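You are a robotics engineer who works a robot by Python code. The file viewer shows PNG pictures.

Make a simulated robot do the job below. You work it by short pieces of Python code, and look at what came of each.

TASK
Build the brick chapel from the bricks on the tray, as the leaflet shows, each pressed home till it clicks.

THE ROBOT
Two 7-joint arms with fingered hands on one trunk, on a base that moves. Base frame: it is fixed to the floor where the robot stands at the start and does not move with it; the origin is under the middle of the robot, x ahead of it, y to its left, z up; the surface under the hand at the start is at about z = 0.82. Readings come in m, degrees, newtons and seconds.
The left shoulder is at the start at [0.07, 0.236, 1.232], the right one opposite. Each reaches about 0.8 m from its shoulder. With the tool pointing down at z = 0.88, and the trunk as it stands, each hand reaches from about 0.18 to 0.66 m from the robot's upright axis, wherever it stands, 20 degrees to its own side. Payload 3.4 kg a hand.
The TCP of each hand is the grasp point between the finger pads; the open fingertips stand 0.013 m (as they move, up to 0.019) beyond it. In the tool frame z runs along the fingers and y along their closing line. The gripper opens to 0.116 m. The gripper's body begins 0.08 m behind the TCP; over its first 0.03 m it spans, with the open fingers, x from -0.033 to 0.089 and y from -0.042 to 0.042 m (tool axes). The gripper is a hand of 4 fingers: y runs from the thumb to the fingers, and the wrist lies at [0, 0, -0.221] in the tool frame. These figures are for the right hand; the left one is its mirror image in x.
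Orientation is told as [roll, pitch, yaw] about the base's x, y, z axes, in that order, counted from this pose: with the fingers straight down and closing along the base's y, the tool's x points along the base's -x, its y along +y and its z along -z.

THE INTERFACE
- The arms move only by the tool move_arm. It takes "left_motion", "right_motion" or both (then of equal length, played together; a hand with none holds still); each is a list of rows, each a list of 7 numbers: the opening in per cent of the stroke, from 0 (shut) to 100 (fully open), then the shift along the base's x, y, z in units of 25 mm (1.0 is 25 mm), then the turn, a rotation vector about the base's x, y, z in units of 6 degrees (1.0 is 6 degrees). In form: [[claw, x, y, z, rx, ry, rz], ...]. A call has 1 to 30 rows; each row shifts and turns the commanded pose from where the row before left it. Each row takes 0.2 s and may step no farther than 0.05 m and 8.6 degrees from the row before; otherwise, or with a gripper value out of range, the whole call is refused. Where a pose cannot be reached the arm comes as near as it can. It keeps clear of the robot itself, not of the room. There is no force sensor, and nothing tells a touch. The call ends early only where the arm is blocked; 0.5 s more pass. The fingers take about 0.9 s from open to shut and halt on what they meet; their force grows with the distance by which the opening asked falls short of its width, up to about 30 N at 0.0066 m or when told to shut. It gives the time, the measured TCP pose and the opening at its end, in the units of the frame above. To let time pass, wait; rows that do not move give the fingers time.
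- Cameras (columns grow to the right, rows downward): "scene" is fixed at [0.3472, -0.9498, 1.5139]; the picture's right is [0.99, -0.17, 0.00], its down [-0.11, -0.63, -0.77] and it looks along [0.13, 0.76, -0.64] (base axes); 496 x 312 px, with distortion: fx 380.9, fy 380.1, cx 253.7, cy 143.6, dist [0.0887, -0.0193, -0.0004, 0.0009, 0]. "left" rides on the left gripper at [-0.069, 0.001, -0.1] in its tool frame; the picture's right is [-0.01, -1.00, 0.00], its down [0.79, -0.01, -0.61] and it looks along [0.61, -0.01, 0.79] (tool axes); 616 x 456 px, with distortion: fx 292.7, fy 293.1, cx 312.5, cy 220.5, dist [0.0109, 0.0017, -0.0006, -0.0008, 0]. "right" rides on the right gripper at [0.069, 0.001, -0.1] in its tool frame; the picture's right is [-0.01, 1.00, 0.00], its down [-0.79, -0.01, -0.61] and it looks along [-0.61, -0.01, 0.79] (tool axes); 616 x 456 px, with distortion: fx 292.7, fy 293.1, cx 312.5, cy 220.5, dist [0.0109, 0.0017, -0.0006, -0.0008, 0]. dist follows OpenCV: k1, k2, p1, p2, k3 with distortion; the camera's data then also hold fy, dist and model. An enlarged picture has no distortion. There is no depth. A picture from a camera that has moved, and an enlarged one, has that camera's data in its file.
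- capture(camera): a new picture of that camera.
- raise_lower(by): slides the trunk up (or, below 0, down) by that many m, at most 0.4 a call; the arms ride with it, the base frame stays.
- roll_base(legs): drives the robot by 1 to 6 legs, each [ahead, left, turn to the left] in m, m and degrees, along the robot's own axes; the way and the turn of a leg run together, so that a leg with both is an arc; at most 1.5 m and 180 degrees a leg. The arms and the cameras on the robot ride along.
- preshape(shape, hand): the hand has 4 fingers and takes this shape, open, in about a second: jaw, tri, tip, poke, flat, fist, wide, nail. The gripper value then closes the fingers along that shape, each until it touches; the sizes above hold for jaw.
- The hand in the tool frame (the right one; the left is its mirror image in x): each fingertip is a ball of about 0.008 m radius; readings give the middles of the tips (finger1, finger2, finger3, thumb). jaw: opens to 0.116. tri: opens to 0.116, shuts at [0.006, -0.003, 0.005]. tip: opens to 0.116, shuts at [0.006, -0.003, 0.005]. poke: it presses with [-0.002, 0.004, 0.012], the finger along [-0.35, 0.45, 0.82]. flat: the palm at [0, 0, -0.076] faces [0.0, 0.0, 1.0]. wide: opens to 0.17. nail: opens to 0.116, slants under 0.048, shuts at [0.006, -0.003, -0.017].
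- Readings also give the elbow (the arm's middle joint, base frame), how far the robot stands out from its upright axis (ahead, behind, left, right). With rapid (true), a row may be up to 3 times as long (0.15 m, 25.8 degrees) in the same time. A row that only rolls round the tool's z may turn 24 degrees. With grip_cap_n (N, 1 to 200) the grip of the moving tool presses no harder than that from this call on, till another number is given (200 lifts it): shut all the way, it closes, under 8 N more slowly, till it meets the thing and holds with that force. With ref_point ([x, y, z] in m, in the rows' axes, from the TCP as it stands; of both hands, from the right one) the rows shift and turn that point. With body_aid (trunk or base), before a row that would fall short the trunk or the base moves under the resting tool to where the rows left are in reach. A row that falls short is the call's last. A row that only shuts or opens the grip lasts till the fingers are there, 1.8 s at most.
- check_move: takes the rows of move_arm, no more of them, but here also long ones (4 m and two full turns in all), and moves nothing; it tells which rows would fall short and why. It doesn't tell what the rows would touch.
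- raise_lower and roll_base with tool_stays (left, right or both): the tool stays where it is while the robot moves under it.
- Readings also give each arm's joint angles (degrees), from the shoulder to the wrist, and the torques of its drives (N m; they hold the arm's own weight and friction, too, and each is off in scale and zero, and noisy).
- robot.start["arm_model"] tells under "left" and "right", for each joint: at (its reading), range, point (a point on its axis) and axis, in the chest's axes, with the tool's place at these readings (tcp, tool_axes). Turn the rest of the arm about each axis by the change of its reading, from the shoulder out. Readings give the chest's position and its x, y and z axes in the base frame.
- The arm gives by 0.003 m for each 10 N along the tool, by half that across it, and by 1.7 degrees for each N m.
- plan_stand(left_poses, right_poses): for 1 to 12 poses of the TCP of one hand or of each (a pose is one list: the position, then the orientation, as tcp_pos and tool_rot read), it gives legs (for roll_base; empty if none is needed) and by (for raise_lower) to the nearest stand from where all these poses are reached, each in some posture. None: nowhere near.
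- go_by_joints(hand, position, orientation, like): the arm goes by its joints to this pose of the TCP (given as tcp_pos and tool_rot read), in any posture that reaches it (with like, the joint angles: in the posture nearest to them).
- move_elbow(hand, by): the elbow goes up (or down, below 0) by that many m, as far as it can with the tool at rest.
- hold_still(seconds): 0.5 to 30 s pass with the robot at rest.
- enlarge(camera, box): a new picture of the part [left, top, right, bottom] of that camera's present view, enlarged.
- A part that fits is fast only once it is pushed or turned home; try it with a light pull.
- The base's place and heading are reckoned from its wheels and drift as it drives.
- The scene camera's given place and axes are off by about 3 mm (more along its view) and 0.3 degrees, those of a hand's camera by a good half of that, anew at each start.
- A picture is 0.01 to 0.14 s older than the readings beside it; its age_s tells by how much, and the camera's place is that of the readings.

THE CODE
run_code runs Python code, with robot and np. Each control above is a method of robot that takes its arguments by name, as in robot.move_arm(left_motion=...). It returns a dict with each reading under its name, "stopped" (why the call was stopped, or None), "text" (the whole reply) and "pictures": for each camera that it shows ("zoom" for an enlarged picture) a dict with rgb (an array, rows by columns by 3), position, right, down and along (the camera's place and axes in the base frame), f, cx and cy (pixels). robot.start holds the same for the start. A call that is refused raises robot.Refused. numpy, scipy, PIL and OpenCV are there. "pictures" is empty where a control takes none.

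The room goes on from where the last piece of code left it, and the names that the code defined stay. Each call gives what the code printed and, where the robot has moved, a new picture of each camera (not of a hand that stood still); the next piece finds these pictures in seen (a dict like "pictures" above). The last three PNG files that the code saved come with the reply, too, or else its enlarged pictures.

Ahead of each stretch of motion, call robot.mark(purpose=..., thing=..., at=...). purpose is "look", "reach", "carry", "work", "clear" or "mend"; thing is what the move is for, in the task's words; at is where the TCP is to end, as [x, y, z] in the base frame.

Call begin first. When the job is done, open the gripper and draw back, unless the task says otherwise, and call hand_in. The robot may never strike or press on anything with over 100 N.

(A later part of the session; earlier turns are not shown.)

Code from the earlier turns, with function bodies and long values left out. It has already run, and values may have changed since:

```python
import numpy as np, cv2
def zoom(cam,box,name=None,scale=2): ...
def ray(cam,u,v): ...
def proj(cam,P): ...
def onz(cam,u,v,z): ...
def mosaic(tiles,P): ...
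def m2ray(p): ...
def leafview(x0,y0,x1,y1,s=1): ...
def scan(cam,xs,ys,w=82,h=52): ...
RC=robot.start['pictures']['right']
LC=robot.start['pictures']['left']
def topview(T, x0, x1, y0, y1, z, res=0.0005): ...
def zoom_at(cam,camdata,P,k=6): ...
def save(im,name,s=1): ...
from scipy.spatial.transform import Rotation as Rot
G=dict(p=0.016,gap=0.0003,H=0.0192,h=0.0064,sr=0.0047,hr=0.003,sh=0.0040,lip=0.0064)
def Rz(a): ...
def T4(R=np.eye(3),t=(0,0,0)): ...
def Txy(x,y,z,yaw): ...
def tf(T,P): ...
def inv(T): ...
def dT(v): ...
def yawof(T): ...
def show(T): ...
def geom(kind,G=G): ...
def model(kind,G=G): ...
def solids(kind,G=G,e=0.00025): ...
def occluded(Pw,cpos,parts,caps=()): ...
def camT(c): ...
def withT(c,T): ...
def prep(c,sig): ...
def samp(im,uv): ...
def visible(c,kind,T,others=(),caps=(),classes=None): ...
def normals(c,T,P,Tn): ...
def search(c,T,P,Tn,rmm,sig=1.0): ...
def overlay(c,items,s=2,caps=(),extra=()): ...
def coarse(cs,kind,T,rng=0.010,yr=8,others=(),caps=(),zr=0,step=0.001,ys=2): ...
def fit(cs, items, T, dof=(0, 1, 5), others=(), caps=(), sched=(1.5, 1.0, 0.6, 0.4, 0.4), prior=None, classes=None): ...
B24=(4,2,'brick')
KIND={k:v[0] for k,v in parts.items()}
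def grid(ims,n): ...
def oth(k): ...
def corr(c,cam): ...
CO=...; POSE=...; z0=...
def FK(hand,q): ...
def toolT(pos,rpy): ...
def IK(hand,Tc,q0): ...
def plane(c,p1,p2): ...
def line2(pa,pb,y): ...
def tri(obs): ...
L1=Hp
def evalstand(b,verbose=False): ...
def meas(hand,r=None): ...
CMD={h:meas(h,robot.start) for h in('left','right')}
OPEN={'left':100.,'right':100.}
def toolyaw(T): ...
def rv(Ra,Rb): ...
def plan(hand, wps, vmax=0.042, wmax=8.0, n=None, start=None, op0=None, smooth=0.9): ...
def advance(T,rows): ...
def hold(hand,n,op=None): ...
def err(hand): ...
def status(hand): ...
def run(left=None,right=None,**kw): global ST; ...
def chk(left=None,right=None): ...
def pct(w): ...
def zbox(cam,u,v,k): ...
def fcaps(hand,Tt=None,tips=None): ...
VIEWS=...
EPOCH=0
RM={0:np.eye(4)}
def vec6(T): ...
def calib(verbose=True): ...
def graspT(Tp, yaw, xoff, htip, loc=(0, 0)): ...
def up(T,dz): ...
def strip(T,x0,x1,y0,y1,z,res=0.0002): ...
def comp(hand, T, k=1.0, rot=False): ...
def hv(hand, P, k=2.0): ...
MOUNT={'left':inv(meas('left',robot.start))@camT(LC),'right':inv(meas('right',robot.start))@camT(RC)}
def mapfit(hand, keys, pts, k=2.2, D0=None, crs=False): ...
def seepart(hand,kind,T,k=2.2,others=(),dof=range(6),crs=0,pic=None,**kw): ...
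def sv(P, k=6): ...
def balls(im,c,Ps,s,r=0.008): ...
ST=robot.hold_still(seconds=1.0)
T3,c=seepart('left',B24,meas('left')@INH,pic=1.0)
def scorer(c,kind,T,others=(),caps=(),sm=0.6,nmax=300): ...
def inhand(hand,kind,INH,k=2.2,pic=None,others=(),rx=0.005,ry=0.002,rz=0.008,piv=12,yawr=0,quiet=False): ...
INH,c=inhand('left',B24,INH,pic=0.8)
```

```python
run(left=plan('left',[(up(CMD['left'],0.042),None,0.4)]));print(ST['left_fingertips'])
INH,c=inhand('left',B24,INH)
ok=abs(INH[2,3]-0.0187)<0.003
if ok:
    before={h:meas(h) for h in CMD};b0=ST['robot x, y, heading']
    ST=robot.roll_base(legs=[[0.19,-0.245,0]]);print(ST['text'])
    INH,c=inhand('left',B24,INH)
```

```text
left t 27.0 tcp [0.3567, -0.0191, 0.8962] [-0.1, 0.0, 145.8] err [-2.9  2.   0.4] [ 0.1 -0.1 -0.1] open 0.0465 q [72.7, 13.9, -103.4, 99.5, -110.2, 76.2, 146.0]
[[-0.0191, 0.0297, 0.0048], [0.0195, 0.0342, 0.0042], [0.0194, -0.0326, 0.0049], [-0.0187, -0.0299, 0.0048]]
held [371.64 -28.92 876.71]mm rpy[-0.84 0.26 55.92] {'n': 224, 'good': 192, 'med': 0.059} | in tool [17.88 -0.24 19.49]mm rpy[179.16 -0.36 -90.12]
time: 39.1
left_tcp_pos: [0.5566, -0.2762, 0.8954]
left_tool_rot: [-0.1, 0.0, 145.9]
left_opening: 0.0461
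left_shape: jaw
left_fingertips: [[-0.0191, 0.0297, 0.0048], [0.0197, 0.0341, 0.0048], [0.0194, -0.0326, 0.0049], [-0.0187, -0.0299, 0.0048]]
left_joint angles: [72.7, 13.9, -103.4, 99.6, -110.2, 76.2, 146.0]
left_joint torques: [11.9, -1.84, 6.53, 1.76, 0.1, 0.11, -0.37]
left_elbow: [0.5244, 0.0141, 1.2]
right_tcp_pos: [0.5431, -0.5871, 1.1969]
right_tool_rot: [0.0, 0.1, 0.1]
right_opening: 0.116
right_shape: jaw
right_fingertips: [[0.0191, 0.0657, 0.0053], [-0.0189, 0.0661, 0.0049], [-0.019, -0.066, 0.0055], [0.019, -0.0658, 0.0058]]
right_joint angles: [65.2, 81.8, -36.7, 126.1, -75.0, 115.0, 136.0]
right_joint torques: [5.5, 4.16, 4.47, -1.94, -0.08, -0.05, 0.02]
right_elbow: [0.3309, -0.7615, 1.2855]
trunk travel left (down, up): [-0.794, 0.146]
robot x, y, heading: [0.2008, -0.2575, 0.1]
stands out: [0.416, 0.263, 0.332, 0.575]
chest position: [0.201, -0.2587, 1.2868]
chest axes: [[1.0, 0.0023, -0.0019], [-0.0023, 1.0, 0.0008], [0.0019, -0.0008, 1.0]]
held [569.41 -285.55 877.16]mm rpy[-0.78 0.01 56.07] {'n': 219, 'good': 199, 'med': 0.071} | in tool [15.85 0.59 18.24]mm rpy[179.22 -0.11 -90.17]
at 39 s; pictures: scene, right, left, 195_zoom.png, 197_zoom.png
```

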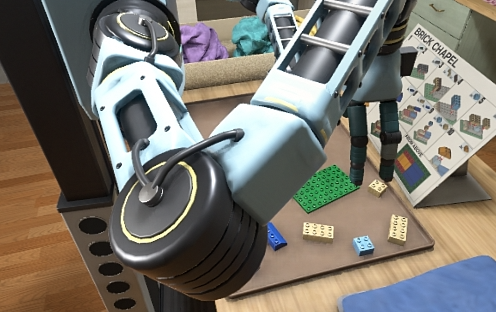

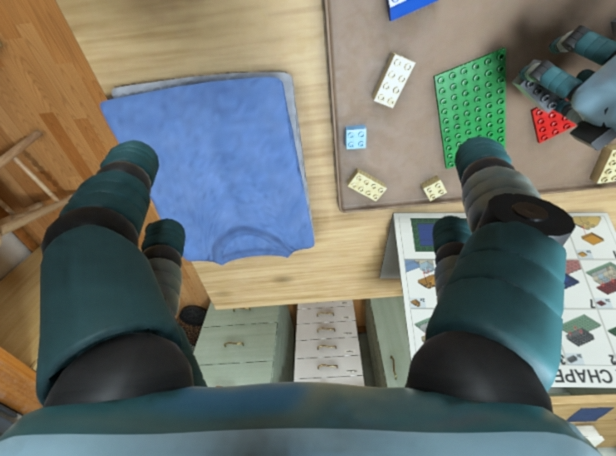

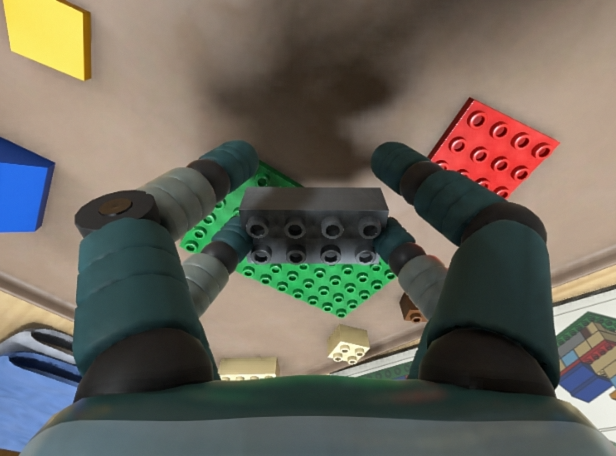

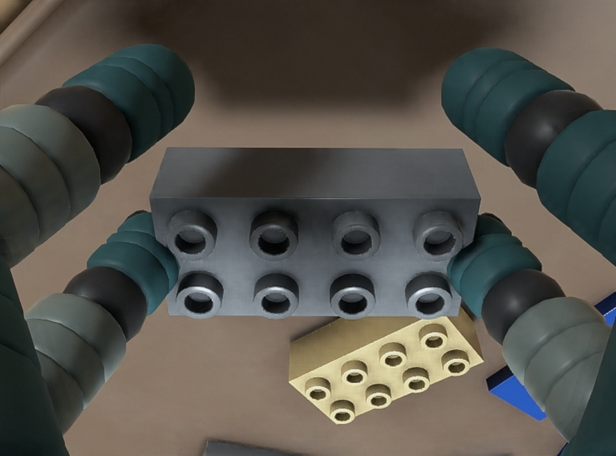

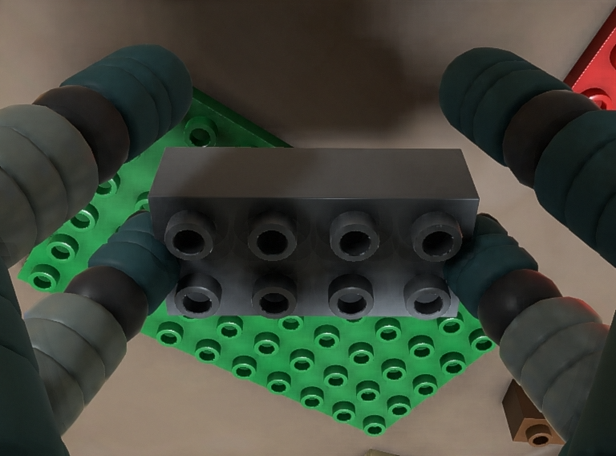

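```python
print('start mounts',show(MOUNT['left']),show(MOUNT['right']))
print('now',show(inv(meas('left'))@c['nom']))
for i in range(2):
    r_=robot.capture(camera='left');print(show(inv(meas('left'))@camT(r_['pictures']['left'])),r_['text'][:200])
r_=robot.capture(camera='right');print(show(inv(meas('right'))@camT(r_['pictures']['right'])))
save(np.zeros((8,8,3),np.uint8),'a.png')
```

```text
start mounts [-67.70 -0.20 -99.90]mm rpy[-37.37 -0.05 -90.59] [67.67 -0.10 -99.68]mm rpy[-37.49 0.06 90.58]
now [-70.08 0.66 -100.30]mm rpy[-37.27 0.02 -90.53]
[-70.08 0.66 -100.30]mm rpy[-37.27 0.02 -90.53] taken
[-70.08 0.66 -100.30]mm rpy[-37.27 0.02 -90.53] taken
[69.27 2.42 -100.18]mm rpy[-37.38 0.04 90.41]
at 39 s; pictures: a.png
```

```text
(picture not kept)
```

```python
MOUNT={'left':T4(Rot.from_euler('xyz',[-37.35,0,-90.56],degrees=True).as_matrix(),[-0.069,0.0007,-0.1]),
       'right':T4(Rot.from_euler('xyz',[-37.42,0.03,90.52],degrees=True).as_matrix(),[0.069,0.0007,-0.1])}
def MT(h): return MOUNT[h]@dT(CO[h])
def avgT(A_,B_): return A_@dT(vec6(inv(A_)@B_)/2)
TRAY=[k for k in POSE if k not in('base','g1')]     # loose bricks on the tray
BUILT={}                                            # name -> pose in the plate's frame
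def statics(skip=()):
    return [(KIND['base'],POSE['base'])]+[(KIND[k],POSE['base']@T) for k,T in BUILT.items() if k not in skip]+[(KIND[k],POSE[k]) for k in TRAY if k not in skip]
def shot(hand,Tt,P,k):
    # enlarged hand picture about map point P, posed by the tool estimate Tt (map frame)
    c0=withT(RC if hand=='right' else LC,Tt@MT(hand));u,v=proj(c0,P);z=zbox(hand,u,v,k);z['nom']=camT(z)
    return withT(z,Tt@MT(hand))
def locate(hand,Tt,keys,pts,k=2.2,held=None,crs=0,log=True,pic=None,extra_caps=()):
    cs=[shot(hand,Tt,p,k) for p in pts];caps=fcaps(hand,Tt)+list(extra_caps)
    its=[(KIND[j],POSE[j] if j not in BUILT else POSE['base']@BUILT[j]) for j in keys]
    hd=[] if held is None else [(held[0],Tt@held[1])]
    C=T4(t=np.mean(pts,0));D=np.eye(4)
    if crs:
        T=coarse(cs,its[0][0],its[0][1],crs,1,its[1:]+hd,caps,ys=1);D=T@inv(its[0][1])
    D,info=fit(cs,[(a,inv(C)@b) for a,b in its],D@C,dof=range(6),caps=caps,others=hd,sched=(2.0,1.2,0.7,0.4,0.4));D=D@inv(C)
    Tn=inv(D)@Tt;cs=[withT(c,Tn@MT(hand)) for c in cs]
    if log and info['good']>0.6*info['n']: VIEWS.append((hand,EPOCH,avgT(cs[0]['nom'],meas(hand)@MOUNT[hand]),Tn@MT(hand)))
    if pic: save(np.hstack([overlay(c,its+([] if held is None else [(held[0],Tn@held[1])]),pic,fcaps(hand,Tn)) for c in cs[:2]]),'a.png')
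    return Tn,info,cs
def inhand(hand,kind,INH,Tt,k=2.2,pic=None,others=(),rx=0.005,ry=0.002,rz=0.008,piv=12,yawr=0,c=None):
    T=Tt@INH;c=shot(hand,Tt,tf(T,[0,0,0.010]),k) if c is None else c;caps=fcaps(hand,Tt)
    T1,i1=fit([c],[(kind,np.eye(4))],T,dof=range(6),caps=caps,others=others,sched=(2.0,1.2,0.7,0.4,0.4))
    if i1['good']<0.7*i1['n'] or i1['med']>0.12:
        f=scorer(c,kind,T,others,caps);cand=[]
        D=np.stack(np.meshgrid(np.arange(-rx,rx+1e-9,.001),np.arange(-ry,ry+1e-9,.001),np.arange(-rz,rz+1e-9,.001),indexing='ij'),-1).reshape(-1,3)@Tt[:3,:3].T
        ctr=tf(T,[0,0,geom(kind)[2]])
        for a in np.arange(-piv,piv+.1,4):
          for b in np.arange(-yawr,yawr+.1,3):
            R=Rot.from_rotvec(np.radians(a)*Tt[:3,1]+np.radians(b)*Tt[:3,2]).as_matrix();T2=T4(R,ctr-R@ctr)@T
            s=f(T2,D);j=s.argmax();T2[:3,3]+=D[j];cand.append((s[j],T2))
        for s,T2 in sorted(cand,key=lambda x:-x[0])[:3]:
            T2,i2=fit([c],[(kind,np.eye(4))],T2,dof=range(6),caps=caps,others=others,sched=(1.5,1.0,0.7,0.4,0.4))
            if i2['good']>i1['good']: T1,i1=T2,i2
    print('in tool',show(inv(Tt)@T1),i1)
    if pic: save(overlay(c,[(kind,T1)],pic,caps,others),'a.png')
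    return inv(Tt)@T1,i1
EPOCH=1
TL_=inv(RM[0])@meas('left');INH,_=inhand('left',B24,INH,TL_)
TR_,info,cs=locate('right',inv(RM[0])@meas('right'),['tc','base','lb2','td','t22','s2'],[POSE[k][:3,3] for k in['tc','base','td']],5,crs=0.016);print(info,show(TR_),show(meas('right')))
TL_=TR_@inv(meas('right'))@meas('left')
TL_,info,cs=locate('left',TL_,['base','r1','ot','s2','t22'],[POSE['base'][:3,3]+[0.02,0,0],POSE['r1'][:3,3],POSE['ot'][:3,3]],2.2,held=(B24,INH),crs=0.005,pic=1);print(info,show(TL_),show(meas('left')))
calib()
```

```text
in tool [17.04 0.60 18.32]mm rpy[179.18 -0.11 -90.18] {'n': 221, 'good': 210, 'med': 0.087}
{'n': 2041, 'good': 1875, 'med': 0.085} [541.74 -585.48 1196.88]mm rpy[179.86 -0.18 -179.79] [543.10 -587.10 1196.90]mm rpy[-180.00 -0.10 -179.90]
{'n': 1092, 'good': 970, 'med': 0.075} [554.35 -274.49 895.56]mm rpy[-179.91 -0.07 -34.06] [556.60 -276.20 895.40]mm rpy[-179.90 0.00 -34.10]
mounts [-0.9 -0.3 -1.5  1.1 -1.7 -3. ] [ 2.3 -0.4  0.7  3.8  1.1  1.3] map [ 0.6  1.8  0.3  0.5  0.3  0.7  1.7 -1.2 -0.1 -0.6  0.2 -1.2]
[[ 0.2  0.6 -0.5  0.6 -1.6  1.1]
 [ 0.1 -0.  -0.2  1.6  1.   0.7]
 [-0.5 -0.2  0.1 -3.3 -1.1 -0.5]
 [ 0.4 -1.1  0.9  1.8  0.3  0.2]
 [-0.1  0.1 -0.  -1.  -0.6  0.1]
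 [ 0.1 -0.1  0.   1.6  1.1  0.2]]
at 39 s; pictures: a.png
```

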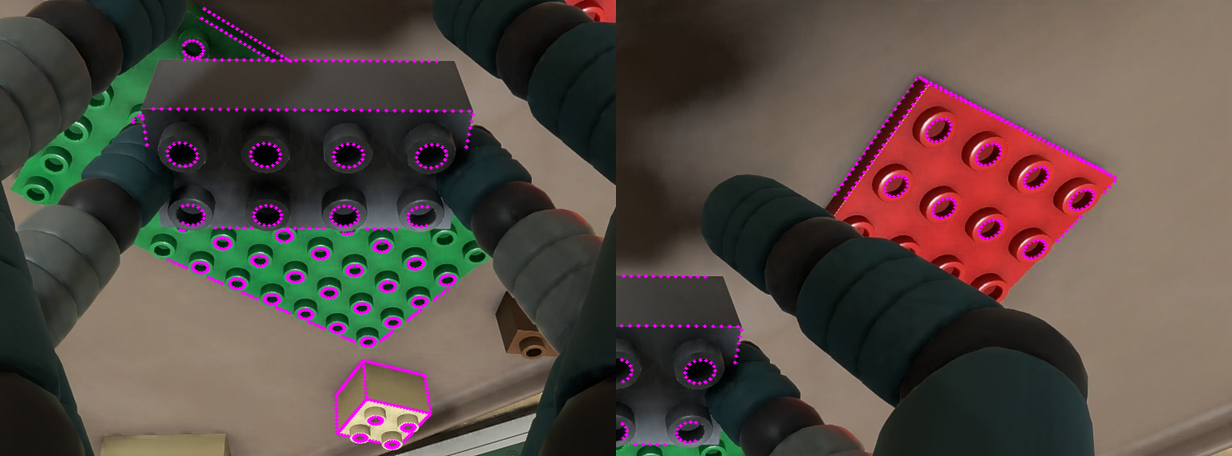

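```python
CMD['left'][:3,3]=TL_[:3,3];CMD['right'][:3,3]=TR_[:3,3]
TOOL={'left':TL_,'right':TR_};LOG=[]
def status(hand):
    M_=inv(RM[EPOCH])@meas(hand)
    print(hand,'t',ST['time'],'read-cmd',np.round((M_[:3,3]-CMD[hand][:3,3])*1000,1),np.round(np.degrees(rv(CMD[hand][:3,:3],M_[:3,:3])),1),'open',ST[hand+'_opening'],'q',[int(round(x)) for x in ST[hand+'_joint angles']])
def est(hand):
    M_=inv(RM[EPOCH])@meas(hand);return M_
def target(X,Y,Z,yaw): return Txy(X/1000,Y/1000,Z,yaw)
def toolfor(kind,Trel,INH,yaw,dz=0):
    n=1 if kind[2]=='slope' else (4 if kind[0]==kind[1] else 2);best=None
    for i in range(n):
        Tr=Trel@T4(Rz(360/n*i));T=up(POSE['base']@Tr,dz)@inv(INH);e=abs((toolyaw(T)-yaw+180)%360-180)
        if best is None or e<best[0]: best=(e,T,Tr)
    return best[1],best[2]
def offset(Tt,INH,Tr):
    E=inv(POSE['base']@Tr)@Tt@INH
    E=T4(Tr[:3,:3])@E@T4(Tr[:3,:3].T)
    return E
Th,Tr=toolfor(B24,target(0,-16,L1,0),INH,111.3,0.009)
rows=plan('left',[(up(Th,0.025),None,0.8),(Th,None,0.35)])
robot.mark(purpose='carry',thing='grey 2x4 brick',at=(up(Th,-0.009))[:3,3].tolist())
c_=robot.check_move(left_motion=rows.tolist());print(c_['text'][:200])
run(left=rows)
def look(hand,kind,INH,Tr,keys,pic=1,k=2.0):
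    Tt=est(hand);INH,i1=inhand(hand,kind,INH,Tt)
    P=(POSE['base']@Tr)[:3,3]
    Tt,info,cs=locate(hand,Tt,keys,[P+Tt[:3,0]*s*(1 if hand=='right' else -1) for s in(0.012,-0.035)],k,held=(kind,INH),pic=pic)
    TOOL[hand]=Tt;LOG.append((hand,CMD[hand].copy(),Tt.copy(),meas(hand),ST[hand+'_joint angles']))
    print(info,'true-cmd',np.round((Tt[:3,3]-CMD[hand][:3,3])*1000,2),np.round(np.degrees(rv(CMD[hand][:3,:3],Tt[:3,:3])),2))
    print('offset from home (plate axes)',show(offset(Tt,INH,Tr)))
    return INH,Tt
INH,Tt=look('left',B24,INH,Tr,['base'])
```

```text
every row is in reach
left fingertips at the last pose, as now bent (base frame): [[0.589, -0.325, 0.855], [0.6, -0.361, 0.854], [0.662, -0.338, 0.854], [0.645, -0.303, 0.855]]
left t 41.4 read-cmd [-0.6  0.7  0.5] [ 0.1  0.  -0.1] open 0.0461 q [70, -3, -104, 67, -104, 72, 96]
in tool [16.81 0.55 18.21]mm rpy[179.02 0.10 -90.41] {'n': 222, 'good': 215, 'med': 0.041}
{'n': 375, 'good': 325, 'med': 0.088} true-cmd [ 0.01 -0.23  0.77] [-0.08  0.09 -0.12]
offset from home (plate axes) [-0.09 0.00 9.89]mm rpy[-0.20 -0.10 0.11]
at 41 s; pictures: scene, left, a.png
```

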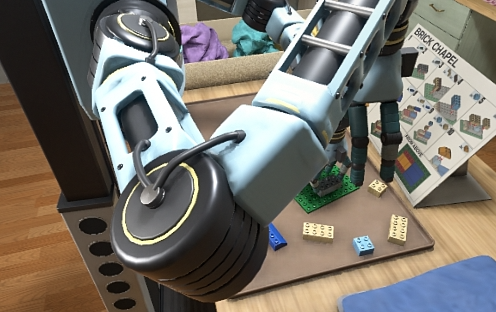

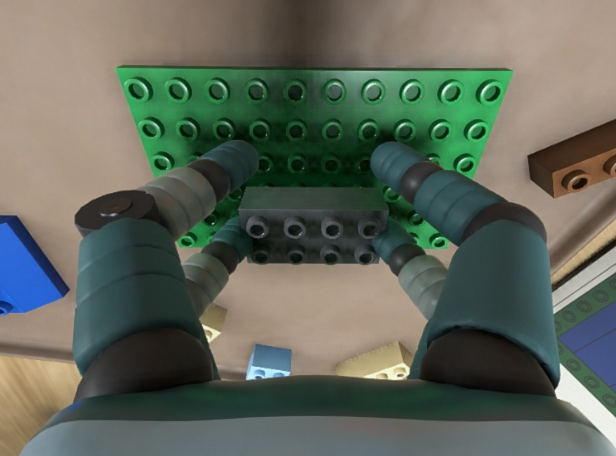

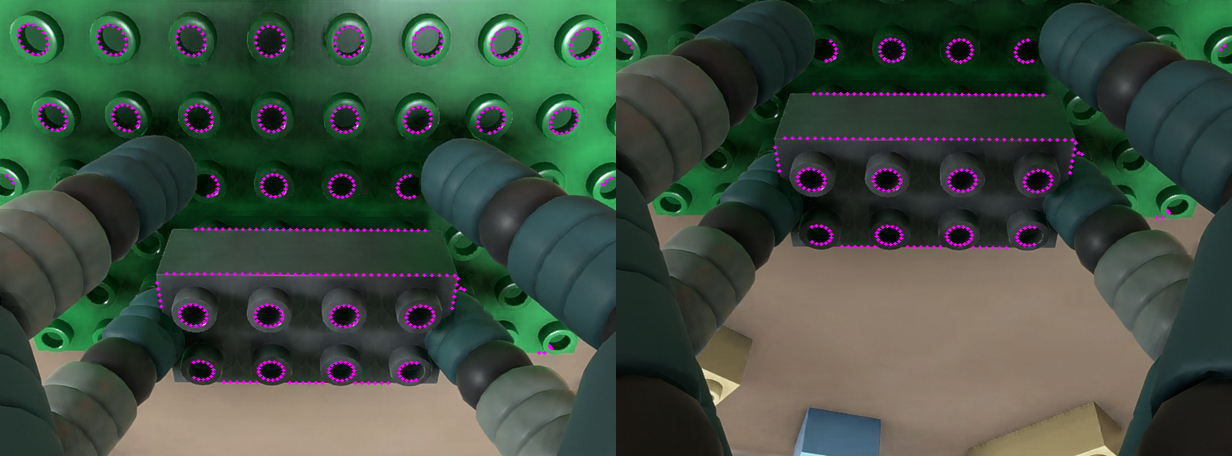

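```python
def look(hand,kind,INH,Tr,keys,pic=None,k=1.7,fitheld=True):
    Tt=est(hand)
    if fitheld: INH,i1=inhand(hand,kind,INH,Tt)
    P=(POSE['base']@Tr)[:3,3];s=1 if hand=='right' else -1
    c0=withT(RC if hand=='right' else LC,Tt@MT(hand))
    pts=[onz(c0,np.array(u),np.array(v),P[2]) for u,v in[(215.,150.),(410.,150.),(312.,270.)]]
    Tt,info,cs=locate(hand,Tt,keys,pts,2.0,held=(kind,INH) if kind else None)
    TOOL[hand]=Tt;LOG.append((hand,CMD[hand].copy(),Tt.copy(),meas(hand),ST[hand+'_joint angles']))
    print(info,'true-cmd',np.round((Tt[:3,3]-CMD[hand][:3,3])*1000,2),np.round(np.degrees(rv(CMD[hand][:3,:3],Tt[:3,:3])),2))
    if kind: print('offset from home (plate axes)',show(offset(Tt,INH,Tr)))
    if pic:
        c=shot(hand,Tt,P+[0,0,0.01],k)
        its=[(KIND[j],POSE[j] if j not in BUILT else POSE['base']@BUILT[j]) for j in keys]+([(kind,Tt@INH)] if kind else [])
        save(overlay(c,its,pic,fcaps(hand,Tt)),'a.png')
    return INH,Tt
robot.mark(purpose='work',thing='grey 2x4 brick',at=(up(Th,-0.009))[:3,3].tolist())
print(ST['left_joint torques'])
run(left=plan('left',[(up(CMD['left'],-0.0119),None,0.08)]));print(ST['left_fingertips'],ST['left_joint torques'])
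INH,Tt=look('left',B24,INH,Tr,['base'],pic=1.2)
```

```text
[12.93, -2.92, 5.43, 1.38, -0.06, 0.03, -0.31]
left t 43.1 read-cmd [ 0.3 -1.3  1.7] [-0.1 -0.2 -0. ] open 0.0477 q [69, -4, -105, 65, -105, 70, 95]
[[-0.0191, 0.0297, 0.0048], [0.019, 0.0356, 0.0043], [0.0199, -0.0344, 0.0048], [-0.0187, -0.0299, 0.0048]] [10.7, -1.56, 3.49, 0.81, -0.1, 0.02, -0.35]
in tool [16.20 0.66 15.02]mm rpy[-179.16 0.06 -90.39] {'n': 234, 'good': 228, 'med': 0.041}
{'n': 849, 'good': 779, 'med': 0.077} true-cmd [ 0.34 -0.45  2.71] [-0.33 -0.15 -0.1 ]
offset from home (plate axes) [0.07 0.16 3.22]mm rpy[1.29 -0.19 0.11]
at 43 s; pictures: scene, left, a.png
```

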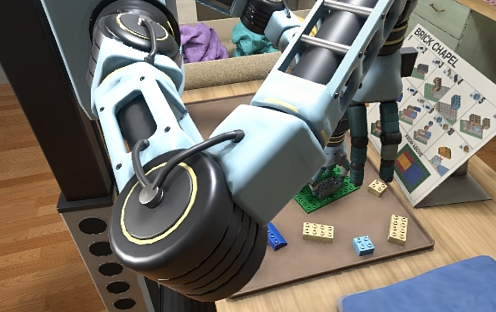

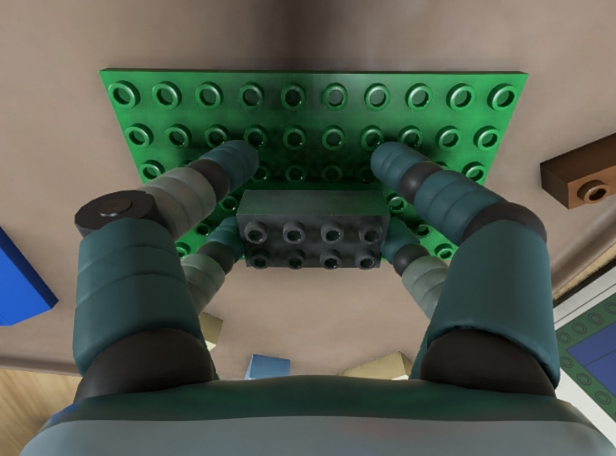

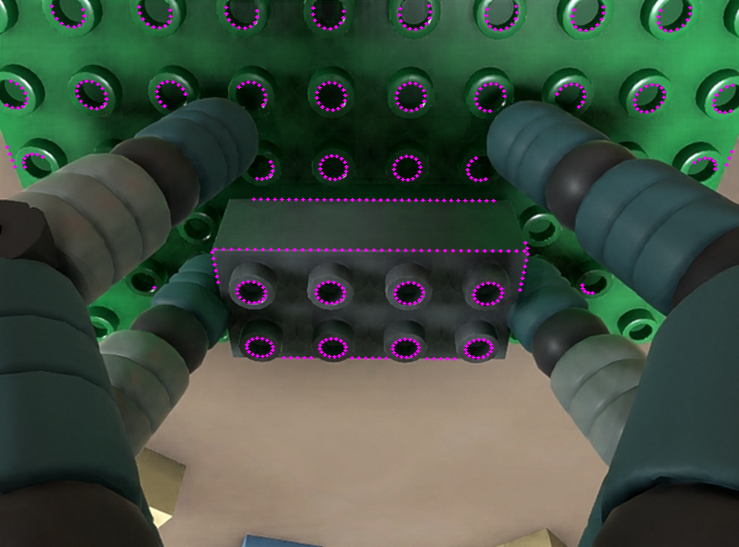

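```python
def pressT(Tr,kind,yaw,xoff,loc=(0,0),hball=0.0089):
    return graspT(POSE['base']@Tr,yaw,xoff,geom(kind)[2]+0.0004+hball,loc)
def line(T0_,T1_,n,op):
    d=(T1_[:3,3]-T0_[:3,3])/n/0.025;w=np.degrees(rv(T0_[:3,:3],T1_[:3,:3]))/n/6
    return np.array([[op,*d,*w]]*n)
Tp_=pressT(Tr,B24,111.3,0.019)
Tup=up(Tp_,0.0095)
print(show(CMD['left']),show(Tup))
T1_=up(CMD['left'],0.002)
rows=np.vstack([line(CMD['left'],T1_,1,OPEN['left']),hold('left',1,pct(0.074)),line(T1_,Tup,2,pct(0.074)),hold('left',1,pct(0.016)),line(Tup,up(Tp_,-0.010),5,pct(0.016))])
robot.mark(purpose='work',thing='grey 2x4 brick',at=Tp_[:3,3].tolist())
run(left=rows);print(ST['left_fingertips'],ST['left_joint torques'])
INH2=inv(est('left'))@up(POSE['base']@Tr,0.001)
INH2,Tt=look('left',B24,INH2,Tr,['base'],pic=1.2)
```

```text
[621.97 -330.47 847.44]mm rpy[-179.90 0.82 -68.90] [620.58 -328.63 874.36]mm rpy[180.00 0.00 -68.70]
left t 47.4 read-cmd [ 0.4 -0.4  8.7] [-0.5 -0.4  0.2] open 0.017 q [70, -2, -104, 69, -105, 70, 97]
[[-0.0186, 0.0165, 0.005], [0.0191, 0.0149, 0.0037], [0.0187, -0.0153, 0.0043], [-0.0184, -0.0164, 0.0048]] [4.53, -0.84, 0.28, 0.33, 0.09, -0.26, -0.37]
in tool [17.27 -0.01 30.52]mm rpy[-179.43 0.11 -89.98] {'n': 82, 'good': 74, 'med': 0.062}
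{'n': 952, 'good': 850, 'med': 0.086} true-cmd [ 0.31 -0.74  7.95] [-0.58 -0.37  0.11]
offset from home (plate axes) [0.14 0.57 0.71]mm rpy[-0.09 -0.25 0.10]
at 47 s; pictures: scene, left, a.png
```

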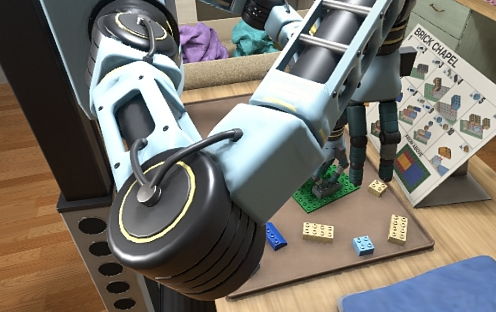

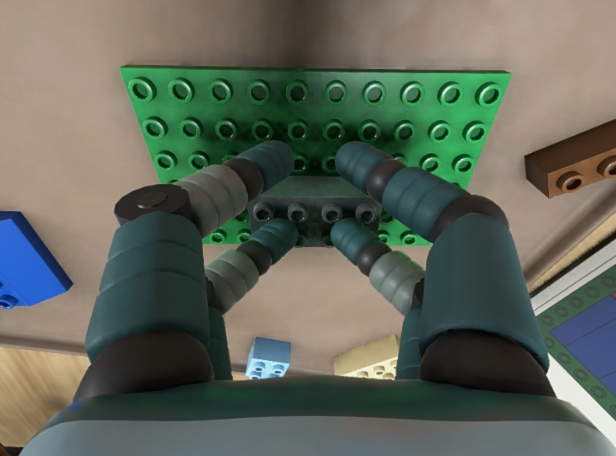

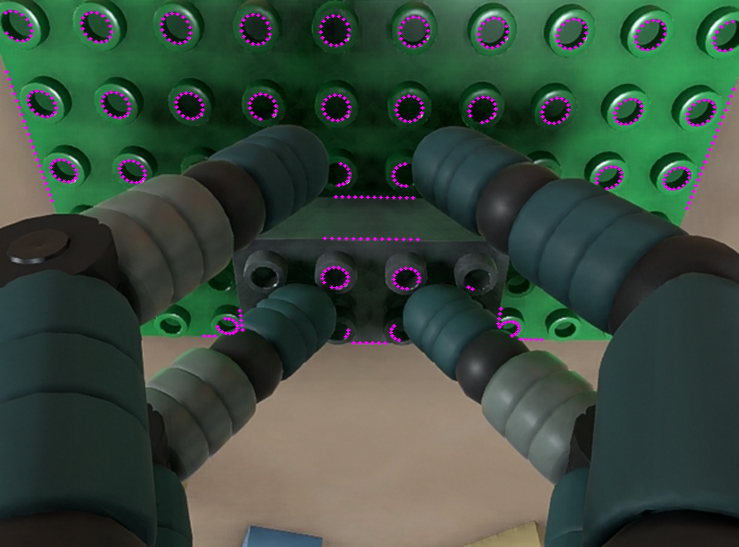

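```python
def relfit(cs,name,Tr,refs,caps=(),dof=range(6),T0_=None):
    # fit the reference parts in each picture, then the brick against them
    its=[(KIND[j],POSE[j] if j not in BUILT else POSE['base']@BUILT[j]) for j in refs if j!=name]
    T=POSE['base']@Tr if T0_ is None else T0_;out=[]
    for c in cs:
        C=T4(t=POSE['base'][:3,3])
        D,info=fit([c],[(a,inv(C)@b) for a,b in its],C,dof=range(6) if c['f']/np.linalg.norm(c['position']-C[:3,3])>3000 else (0,1,5),caps=caps,others=[(KIND[name],T)]);D=D@inv(C)
        out.append(withT(c,inv(D)@camT(c)))
    T,info=fit(out,[(KIND[name],np.eye(4))],T,dof=dof,others=its,caps=caps)
    E=T4(Tr[:3,:3])@inv(POSE['base']@Tr)@T@T4(Tr[:3,:3].T)
    print(name,'off home',show(E),info)
    return T,out
P=(POSE['base']@Tr)[:3,3]
cr=shot('right',TOOL['right'],P,6);cs_=sv(P)
caps=fcaps('left',Tt)+fcaps('right',TOOL['right'])
T,o=relfit([cr,cs_],'g1',Tr,['base'],caps,dof=(0,1,2,5))
T,o=relfit([cr,cs_],'g1',Tr,['base'],caps,dof=(2,))
save(np.hstack([cv2.resize(cr['rgb'],None,fx=1.4,fy=1.4,interpolation=cv2.INTER_CUBIC)[:620],cv2.resize(cs_['rgb'],None,fx=2,fy=2,interpolation=cv2.INTER_CUBIC)[:620]]),'a.png')
```

```text
g1 off home [0.13 -0.01 -0.14]mm rpy[0.00 0.00 -0.06] {'n': 411, 'good': 351, 'med': 0.084}
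g1 off home [-0.00 0.00 -0.09]mm rpy[0.00 0.00 0.00] {'n': 412, 'good': 347, 'med': 0.088}
at 47 s; pictures: a.png
```

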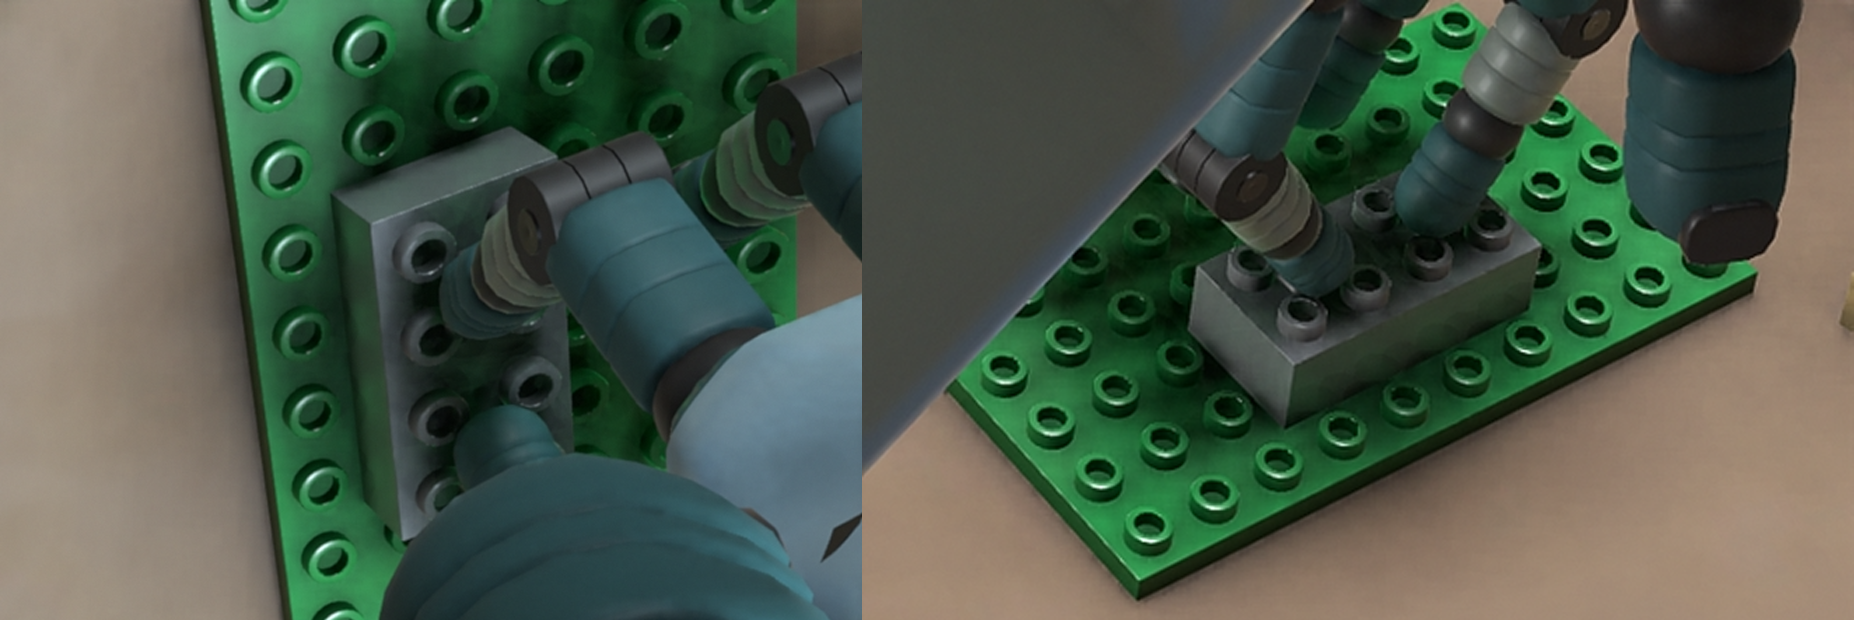

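```python
BUILT['g1']=Tr
def tipsfor(op):
    y=op/100*0.058+0.008;return [[x,s*y,0.005] for x in(-0.019,0.019) for s in(-1,1)]
def sdf_parts(P,parts):
    d=np.full(len(P),9.);who=np.full(len(P),-1)
    for i,(kind,T) in enumerate(parts):
        a,b,H,prof,studs=geom(kind);Q=tf(inv(T),P)
        q=np.abs(Q-[0,0,H/2])-[a,b,H/2];e=np.linalg.norm(np.maximum(q,0),axis=1)+np.minimum(q.max(1),0)
        if kind[2]=='slope':
            pl=solids(kind,e=0)[0][5];e=np.maximum(e,Q@pl[:3]-pl[3])
        if len(studs):
            r=np.linalg.norm(Q[:,None,:2]-studs[None],axis=2).min(1)-G['sr'];q=np.stack([r,np.abs(Q[:,2]-H-0.0022)-0.0022],1)
            e=np.minimum(e,np.linalg.norm(np.maximum(q,0),axis=1)+np.minimum(q.max(1),0))
        who[e<d]=i;d=np.minimum(d,e)
    return d,who
def sdf_room(P):
    n=np.array([0.9958,0.092]);t=np.array([-0.092,0.9958]);u=P[:,:2]@n;v=P[:,:2]@t
    lat=np.min([abs(u-n@[0.3126,-0.125]),abs(u-n@[0.7743,-0.255]),abs(v-t@[0.37,-0.5695]),abs(v-t@[0.30,0.092])],0)
    rim=np.hypot(lat,np.maximum(P[:,2]-z0-0.007,0))-0.0027
    leaf=-(P-[0.818,-0.25,0.822])@np.array([0.8705,-0.011,-0.492])
    return np.min([rim,P[:,2]-z0,leaf],0)
def handpts(hand,Tt,op):
    P=[];R=[]
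    for f in tipsfor(op):
        f=np.array(f);s=np.sign(f[1]);ay=abs(f[1])
        mj=np.array([f[0],s*(0.028+0.73*ay),-0.040]);dj=f+(mj-f)*0.34
        for k in np.linspace(0,1,4): P.append(f+(dj-f)*k);R.append(0.008+0.001*k)
        for k in np.linspace(.2,1,5): P.append(dj+(mj-dj)*k);R.append(0.009+0.003*k)
    sx=1 if hand=='right' else -1
    for x in(-0.013,0.03,0.069):
        for y in(-0.022,0.022): P.append([sx*x,y,-0.1]);R.append(0.022)
    return tf(Tt,np.array(P)),np.array(R)
def clearance(hand,Tt,op,skip=(),held=None):
    nm=['base']+[k for k in BUILT if k not in skip]+[k for k in TRAY if k not in skip]
    P,R=handpts(hand,Tt,op)
    if held is not None:
        Q=model(held[0]);Q=tf(Tt@held[1],Q[0][Q[2]<3][::3]);P=np.vstack([P,Q]);R=np.concatenate([R,np.zeros(len(Q))])
    d,who=sdf_parts(P,statics(skip));d=d-R;r=sdf_room(P)-R
    return (round(d.min()*1000,1),nm[who[d.argmin()]]),round(r.min()*1000,1)
def pathclear(hand,rows,skip=(),held=None,first=0):
    T=CMD[hand];out=[]
    for i,x in enumerate(rows):
        for s in(0.5,1):
            if i>=first:
                y=x.copy();y[1:]*=s;(d,w),r=clearance(hand,advance(T,[y]),x[0],skip,held);out.append((float(min(d,r)),w if d<r else 'room',i))
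        T=advance(T,[x])
    return min(out)
def reach_ok(**m):
    m={h:np.array(x) for h,x in m.items() if x is not None};N=max(len(x) for x in m.values())
    c=robot.check_move(**{h+'_motion':np.vstack([x,hold(h,N-len(x),x[-1,0])]).tolist() for h,x in m.items()})
    ok='every row is in reach' in c['text']
    if not ok: print(c['text'])
    return ok
Tg=graspT(POSE['g2'],yawof(POSE['g2'])+90,0.019,0.013)
print(clearance('left',Tg,pct(0.076),['g2']))
rows=plan('left',[(up(CMD['left'],0.04),None,0.6),(up(Tg,0.055),pct(0.076),1),(up(Tg,0.04),None,0.6)])
print(len(rows),pathclear('left',rows,first=2))
if reach_ok(left=rows):
    robot.mark(purpose='reach',thing='second grey 2x4 brick',at=Tg[:3,3].tolist())
    run(left=rows)
def survey(hand,name,refs,pic=None,crs=0.004):
    # locate the hand in the map by refs (and the part), then the part itself
    Tt=est(hand);P=POSE[name][:3,3]
    Tn,info,cs=locate(hand,Tt,[name]+refs,[P]+[POSE[j][:3,3] for j in refs],2.2,log=True)
    c=cs[0];others=[(KIND[j],POSE[j]) for j in TRAY if j!=name]
    T,i2=fit([c],[(KIND[name],np.eye(4))],POSE[name],others=others,caps=fcaps(hand,Tn),sched=(2.0,1.2,0.7,0.4,0.4))
    LOG.append((hand,CMD[hand].copy(),Tn.copy(),meas(hand),ST[hand+'_joint angles']));TOOL[hand]=Tn
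    print(info,'true-cmd',np.round((Tn[:3,3]-CMD[hand][:3,3])*1000,2),np.round(np.degrees(rv(CMD[hand][:3,:3],Tn[:3,:3])),2))
    print(name,'moved',show(inv(POSE[name])@T),i2)
    if i2['good']>0.7*i2['n']: POSE[name]=T
    if pic: save(overlay(c,[(KIND[name],T)],pic,fcaps(hand,Tn)),'a.png')
    return i2['good']>0.7*i2['n']
survey('left','g2',['base'],pic=0.6)
P=(POSE['base']@Tr)[:3,3]
T,o=relfit([shot('right',TOOL['right'],P,6),sv(P)],'g1',Tr,['base'],fcaps('right',TOOL['right']),dof=(0,1,2,5))
print('plate in right view',np.round((camT(o[0])[:3,3]-(TOOL['right']@MT('right'))[:3,3])*1000,2))
```

```text
((np.float64(19.7), 'lb1'), np.float64(5.0))
10 (17.4, 'g1', 2)
left t 49.9 read-cmd [-3.5 -2.   1.1] [-0.  -0.1  0.2] open 0.0757 q [74, 42, -112, 125, -120, 71, 130]
{'n': 976, 'good': 838, 'med': 0.093} true-cmd [-2.22 -1.91  0.88] [0.05 0.06 0.03]
g2 moved [0.00 0.02 0.00]mm rpy[0.00 0.00 -0.07] {'n': 301, 'good': 276, 'med': 0.082}
g1 off home [-0.11 -0.15 0.13]mm rpy[0.00 0.00 -0.01] {'n': 590, 'good': 566, 'med': 0.055}
plate in right view [ 0.94 -1.27 -0.03]
at 50 s; pictures: scene, left, a.png
```

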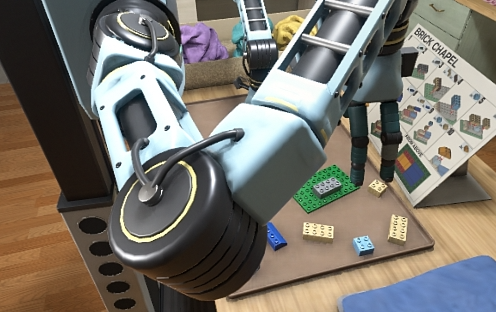

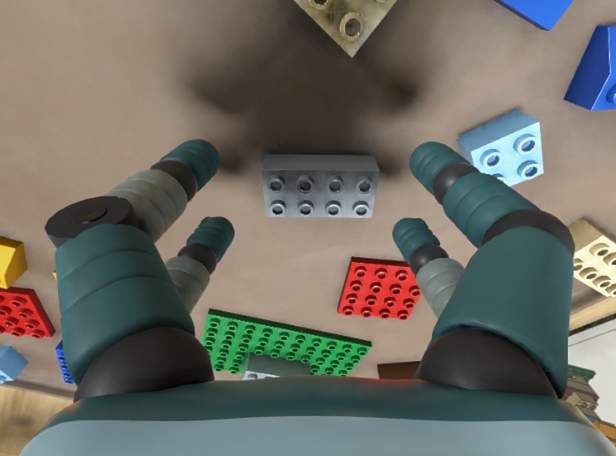

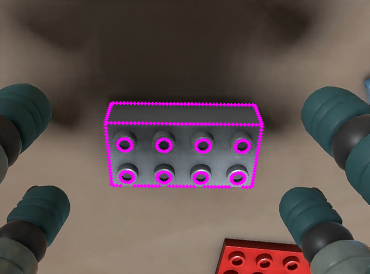

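```python
def cmdfor(hand,T):
    # command that brings the true tool to T, by the offset last seen with the camera
    T=T.copy();T[:3,3]-=TOOL[hand][:3,3]-CMD[hand][:3,3];return T
def pick(hand,name,Tg,close,cap=10,lift=0.045,thing=None,pic=0.7,op=None):
    Tc=cmdfor(hand,Tg)
    rows=plan(hand,[(up(Tc,0.012),op,0.45),(Tc,None,0.25)])
    print('clear',pathclear(hand,rows,[name]))
    robot.mark(purpose='reach',thing=thing,at=Tg[:3,3].tolist())
    run(**{hand:np.vstack([rows,hold(hand,1,pct(close))])},grip_cap_n=cap);print(ST[hand+'_fingertips'])
    TRAY.remove(name)
    robot.mark(purpose='carry',thing=thing,at=up(Tg,lift)[:3,3].tolist())
    run(**{hand:plan(hand,[(up(Tc,0.008),None,0.2),(up(Tc,lift),None,0.6)])});print(ST[hand+'_fingertips'])
    INH,info=inhand(hand,KIND[name],inv(Tg)@POSE[name],est(hand),pic=pic)
    return INH
Tg=graspT(POSE['g2'],yawof(POSE['g2'])+90,0.019,0.013)
INH=pick('left','g2',Tg,0.044,thing='second grey 2x4 brick')
```

```text
clear (4.1, 'room', 4)
left t 53.4 read-cmd [0.5 0.5 2.9] [-0.  -0.1  0.3] open 0.0471 q [70, 40, -115, 118, -124, 66, 129]
[[-0.0193, 0.0296, 0.0053], [0.0186, 0.0362, 0.0052], [0.0188, -0.0357, 0.0046], [-0.0194, -0.03, 0.0046]]
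left t 54.9 read-cmd [0.9 1.3 1.6] [ 0.  -0.   0.2] open 0.046 q [75, 43, -111, 125, -119, 72, 129]
[[-0.0193, 0.0296, 0.0053], [0.0189, 0.0337, 0.0054], [0.0193, -0.0351, 0.0048], [-0.0194, -0.03, 0.0046]]
in tool [18.91 0.23 20.87]mm rpy[-179.77 -0.13 -90.25] {'n': 231, 'good': 220, 'med': 0.066}
at 55 s; pictures: scene, left, a.png
```

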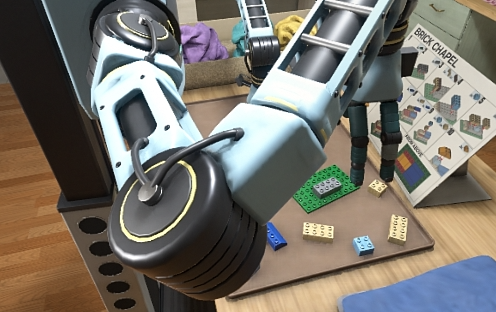

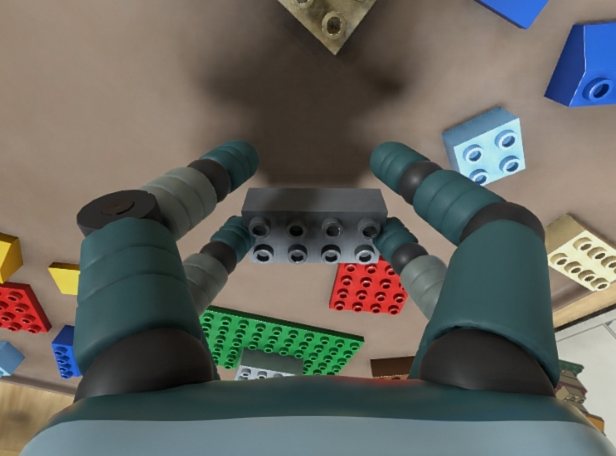

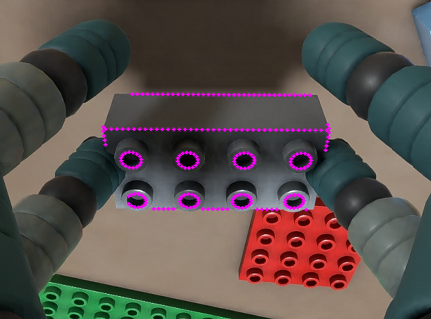

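```python
def shiftP(T,dX,dY,dZ=0):
    T=T.copy();T[:3,3]+=POSE['base'][:3,:3]@np.array([dX,dY,dZ])/1000;return T
def refs(): return ['base']+list(BUILT)
def carry(hand,name,INH,Trel,yaw,away,thing,over=0.032,hov=0.009,pic=1.0,via=None,other=None,turn=None):
    kind=KIND[name];Th,Tr=toolfor(kind,Trel,INH,yaw,0)
    Tv=shiftP(up(Th,hov),*away)
    wps=(via or [])+[(shiftP(up(Th,over+0.008),*(np.array(away)*1.5)),None,0.9),(Tv,None,0.4)]
    rows=plan(hand,wps);pc=pathclear(hand,rows,held=(kind,INH));print(len(rows),'rows, clear',pc)
    m={hand:rows}
    if other is not None: m['left' if hand=='right' else 'right']=other
    assert pc[0]>0.9 and reach_ok(**m)
    robot.mark(purpose='carry',thing=thing,at=Th[:3,3].tolist())
    run(**m)
    INH,Tt=look(hand,kind,INH,Tr,refs(),pic=pic)
    return INH,Tr
INH,Tr=carry('left','g2',INH,target(0,16,L1,0),111.3,(0,3),'second grey 2x4 brick')
```

```text
9 rows, clear (3.5, 'g1', 8)
left t 57.4 read-cmd [-0.4  0.4 -0.4] [-0.2  0.1  0.3] open 0.0455 q [71, 6, -105, 80, -106, 70, 101]
in tool [18.63 0.34 20.47]mm rpy[-179.74 0.16 -90.56] {'n': 228, 'good': 211, 'med': 0.074}
{'n': 603, 'good': 586, 'med': 0.045} true-cmd [-0.52 -0.36  0.1 ] [-0.03  0.1   0.27]
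offset from home (plate axes) [-0.68 3.14 9.49]mm rpy[0.04 -0.18 0.58]
at 57 s; pictures: scene, left, a.png
```

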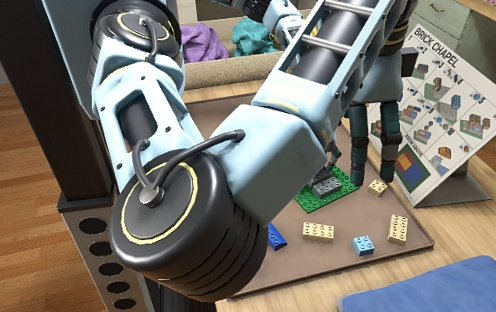

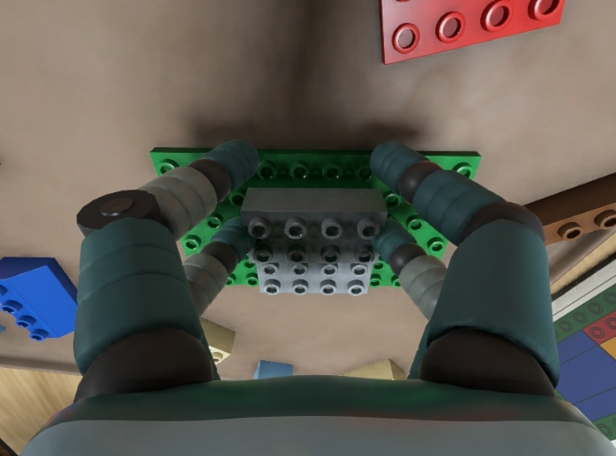

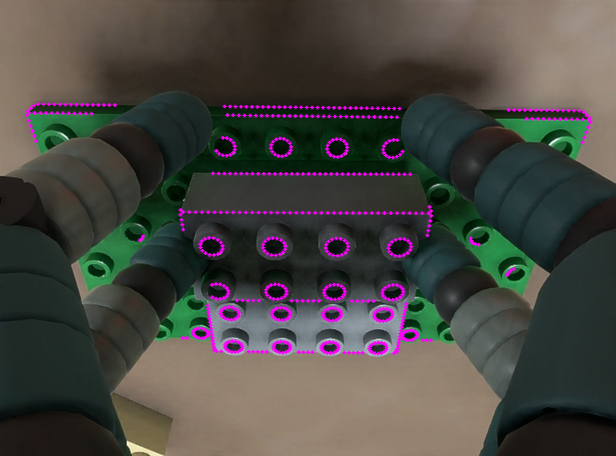

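```python
def corrected(hand,INH,Tr,dX=0,dY=0,dZ=0):
    Tw=shiftP(POSE['base']@Tr,dX,dY,dZ)@inv(INH);Tt=TOOL[hand]
    T=CMD[hand].copy();T[:3,3]+=Tw[:3,3]-Tt[:3,3];T[:3,:3]=Tw[:3,:3]@Tt[:3,:3].T@T[:3,:3]
    return T
def seat(hand,name,INH,Tr,thing,bias=(0,0),zend=0.0,pic=None,z1=6.5):
    T1=corrected(hand,INH,Tr,*bias,z1);T2=corrected(hand,INH,Tr,*bias,zend);op=OPEN[hand]
    rows=np.vstack([line(CMD[hand],T1,2,op),line(T1,T2,3,op)])
    robot.mark(purpose='carry',thing=thing,at=((POSE['base']@Tr)@inv(INH))[:3,3].tolist())
    run(**{hand:rows});print(ST[hand+'_fingertips'])
    return look(hand,KIND[name],INH,Tr,refs(),pic=pic)[0]
INH=seat('left','g2',INH,Tr,'second grey 2x4 brick',bias=(0,0.1),pic=0.8)
```

```text
left t 59.0 read-cmd [0.8 1.2 0.7] [-0.1 -0.1  0.3] open 0.0469 q [70, 5, -106, 77, -107, 69, 99]
[[-0.0193, 0.0296, 0.0053], [0.0187, 0.0368, 0.0052], [0.019, -0.0349, 0.0053], [-0.0194, -0.03, 0.0046]]
in tool [18.77 0.63 18.40]mm rpy[-179.43 0.16 -90.52] {'n': 238, 'good': 215, 'med': 0.075}
{'n': 603, 'good': 582, 'med': 0.044} true-cmd [-0.3  -0.19  1.23] [-0.05 -0.09  0.51]
offset from home (plate axes) [0.12 0.02 3.23]mm rpy[0.22 -0.18 0.21]
at 59 s; pictures: scene, left, a.png
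```

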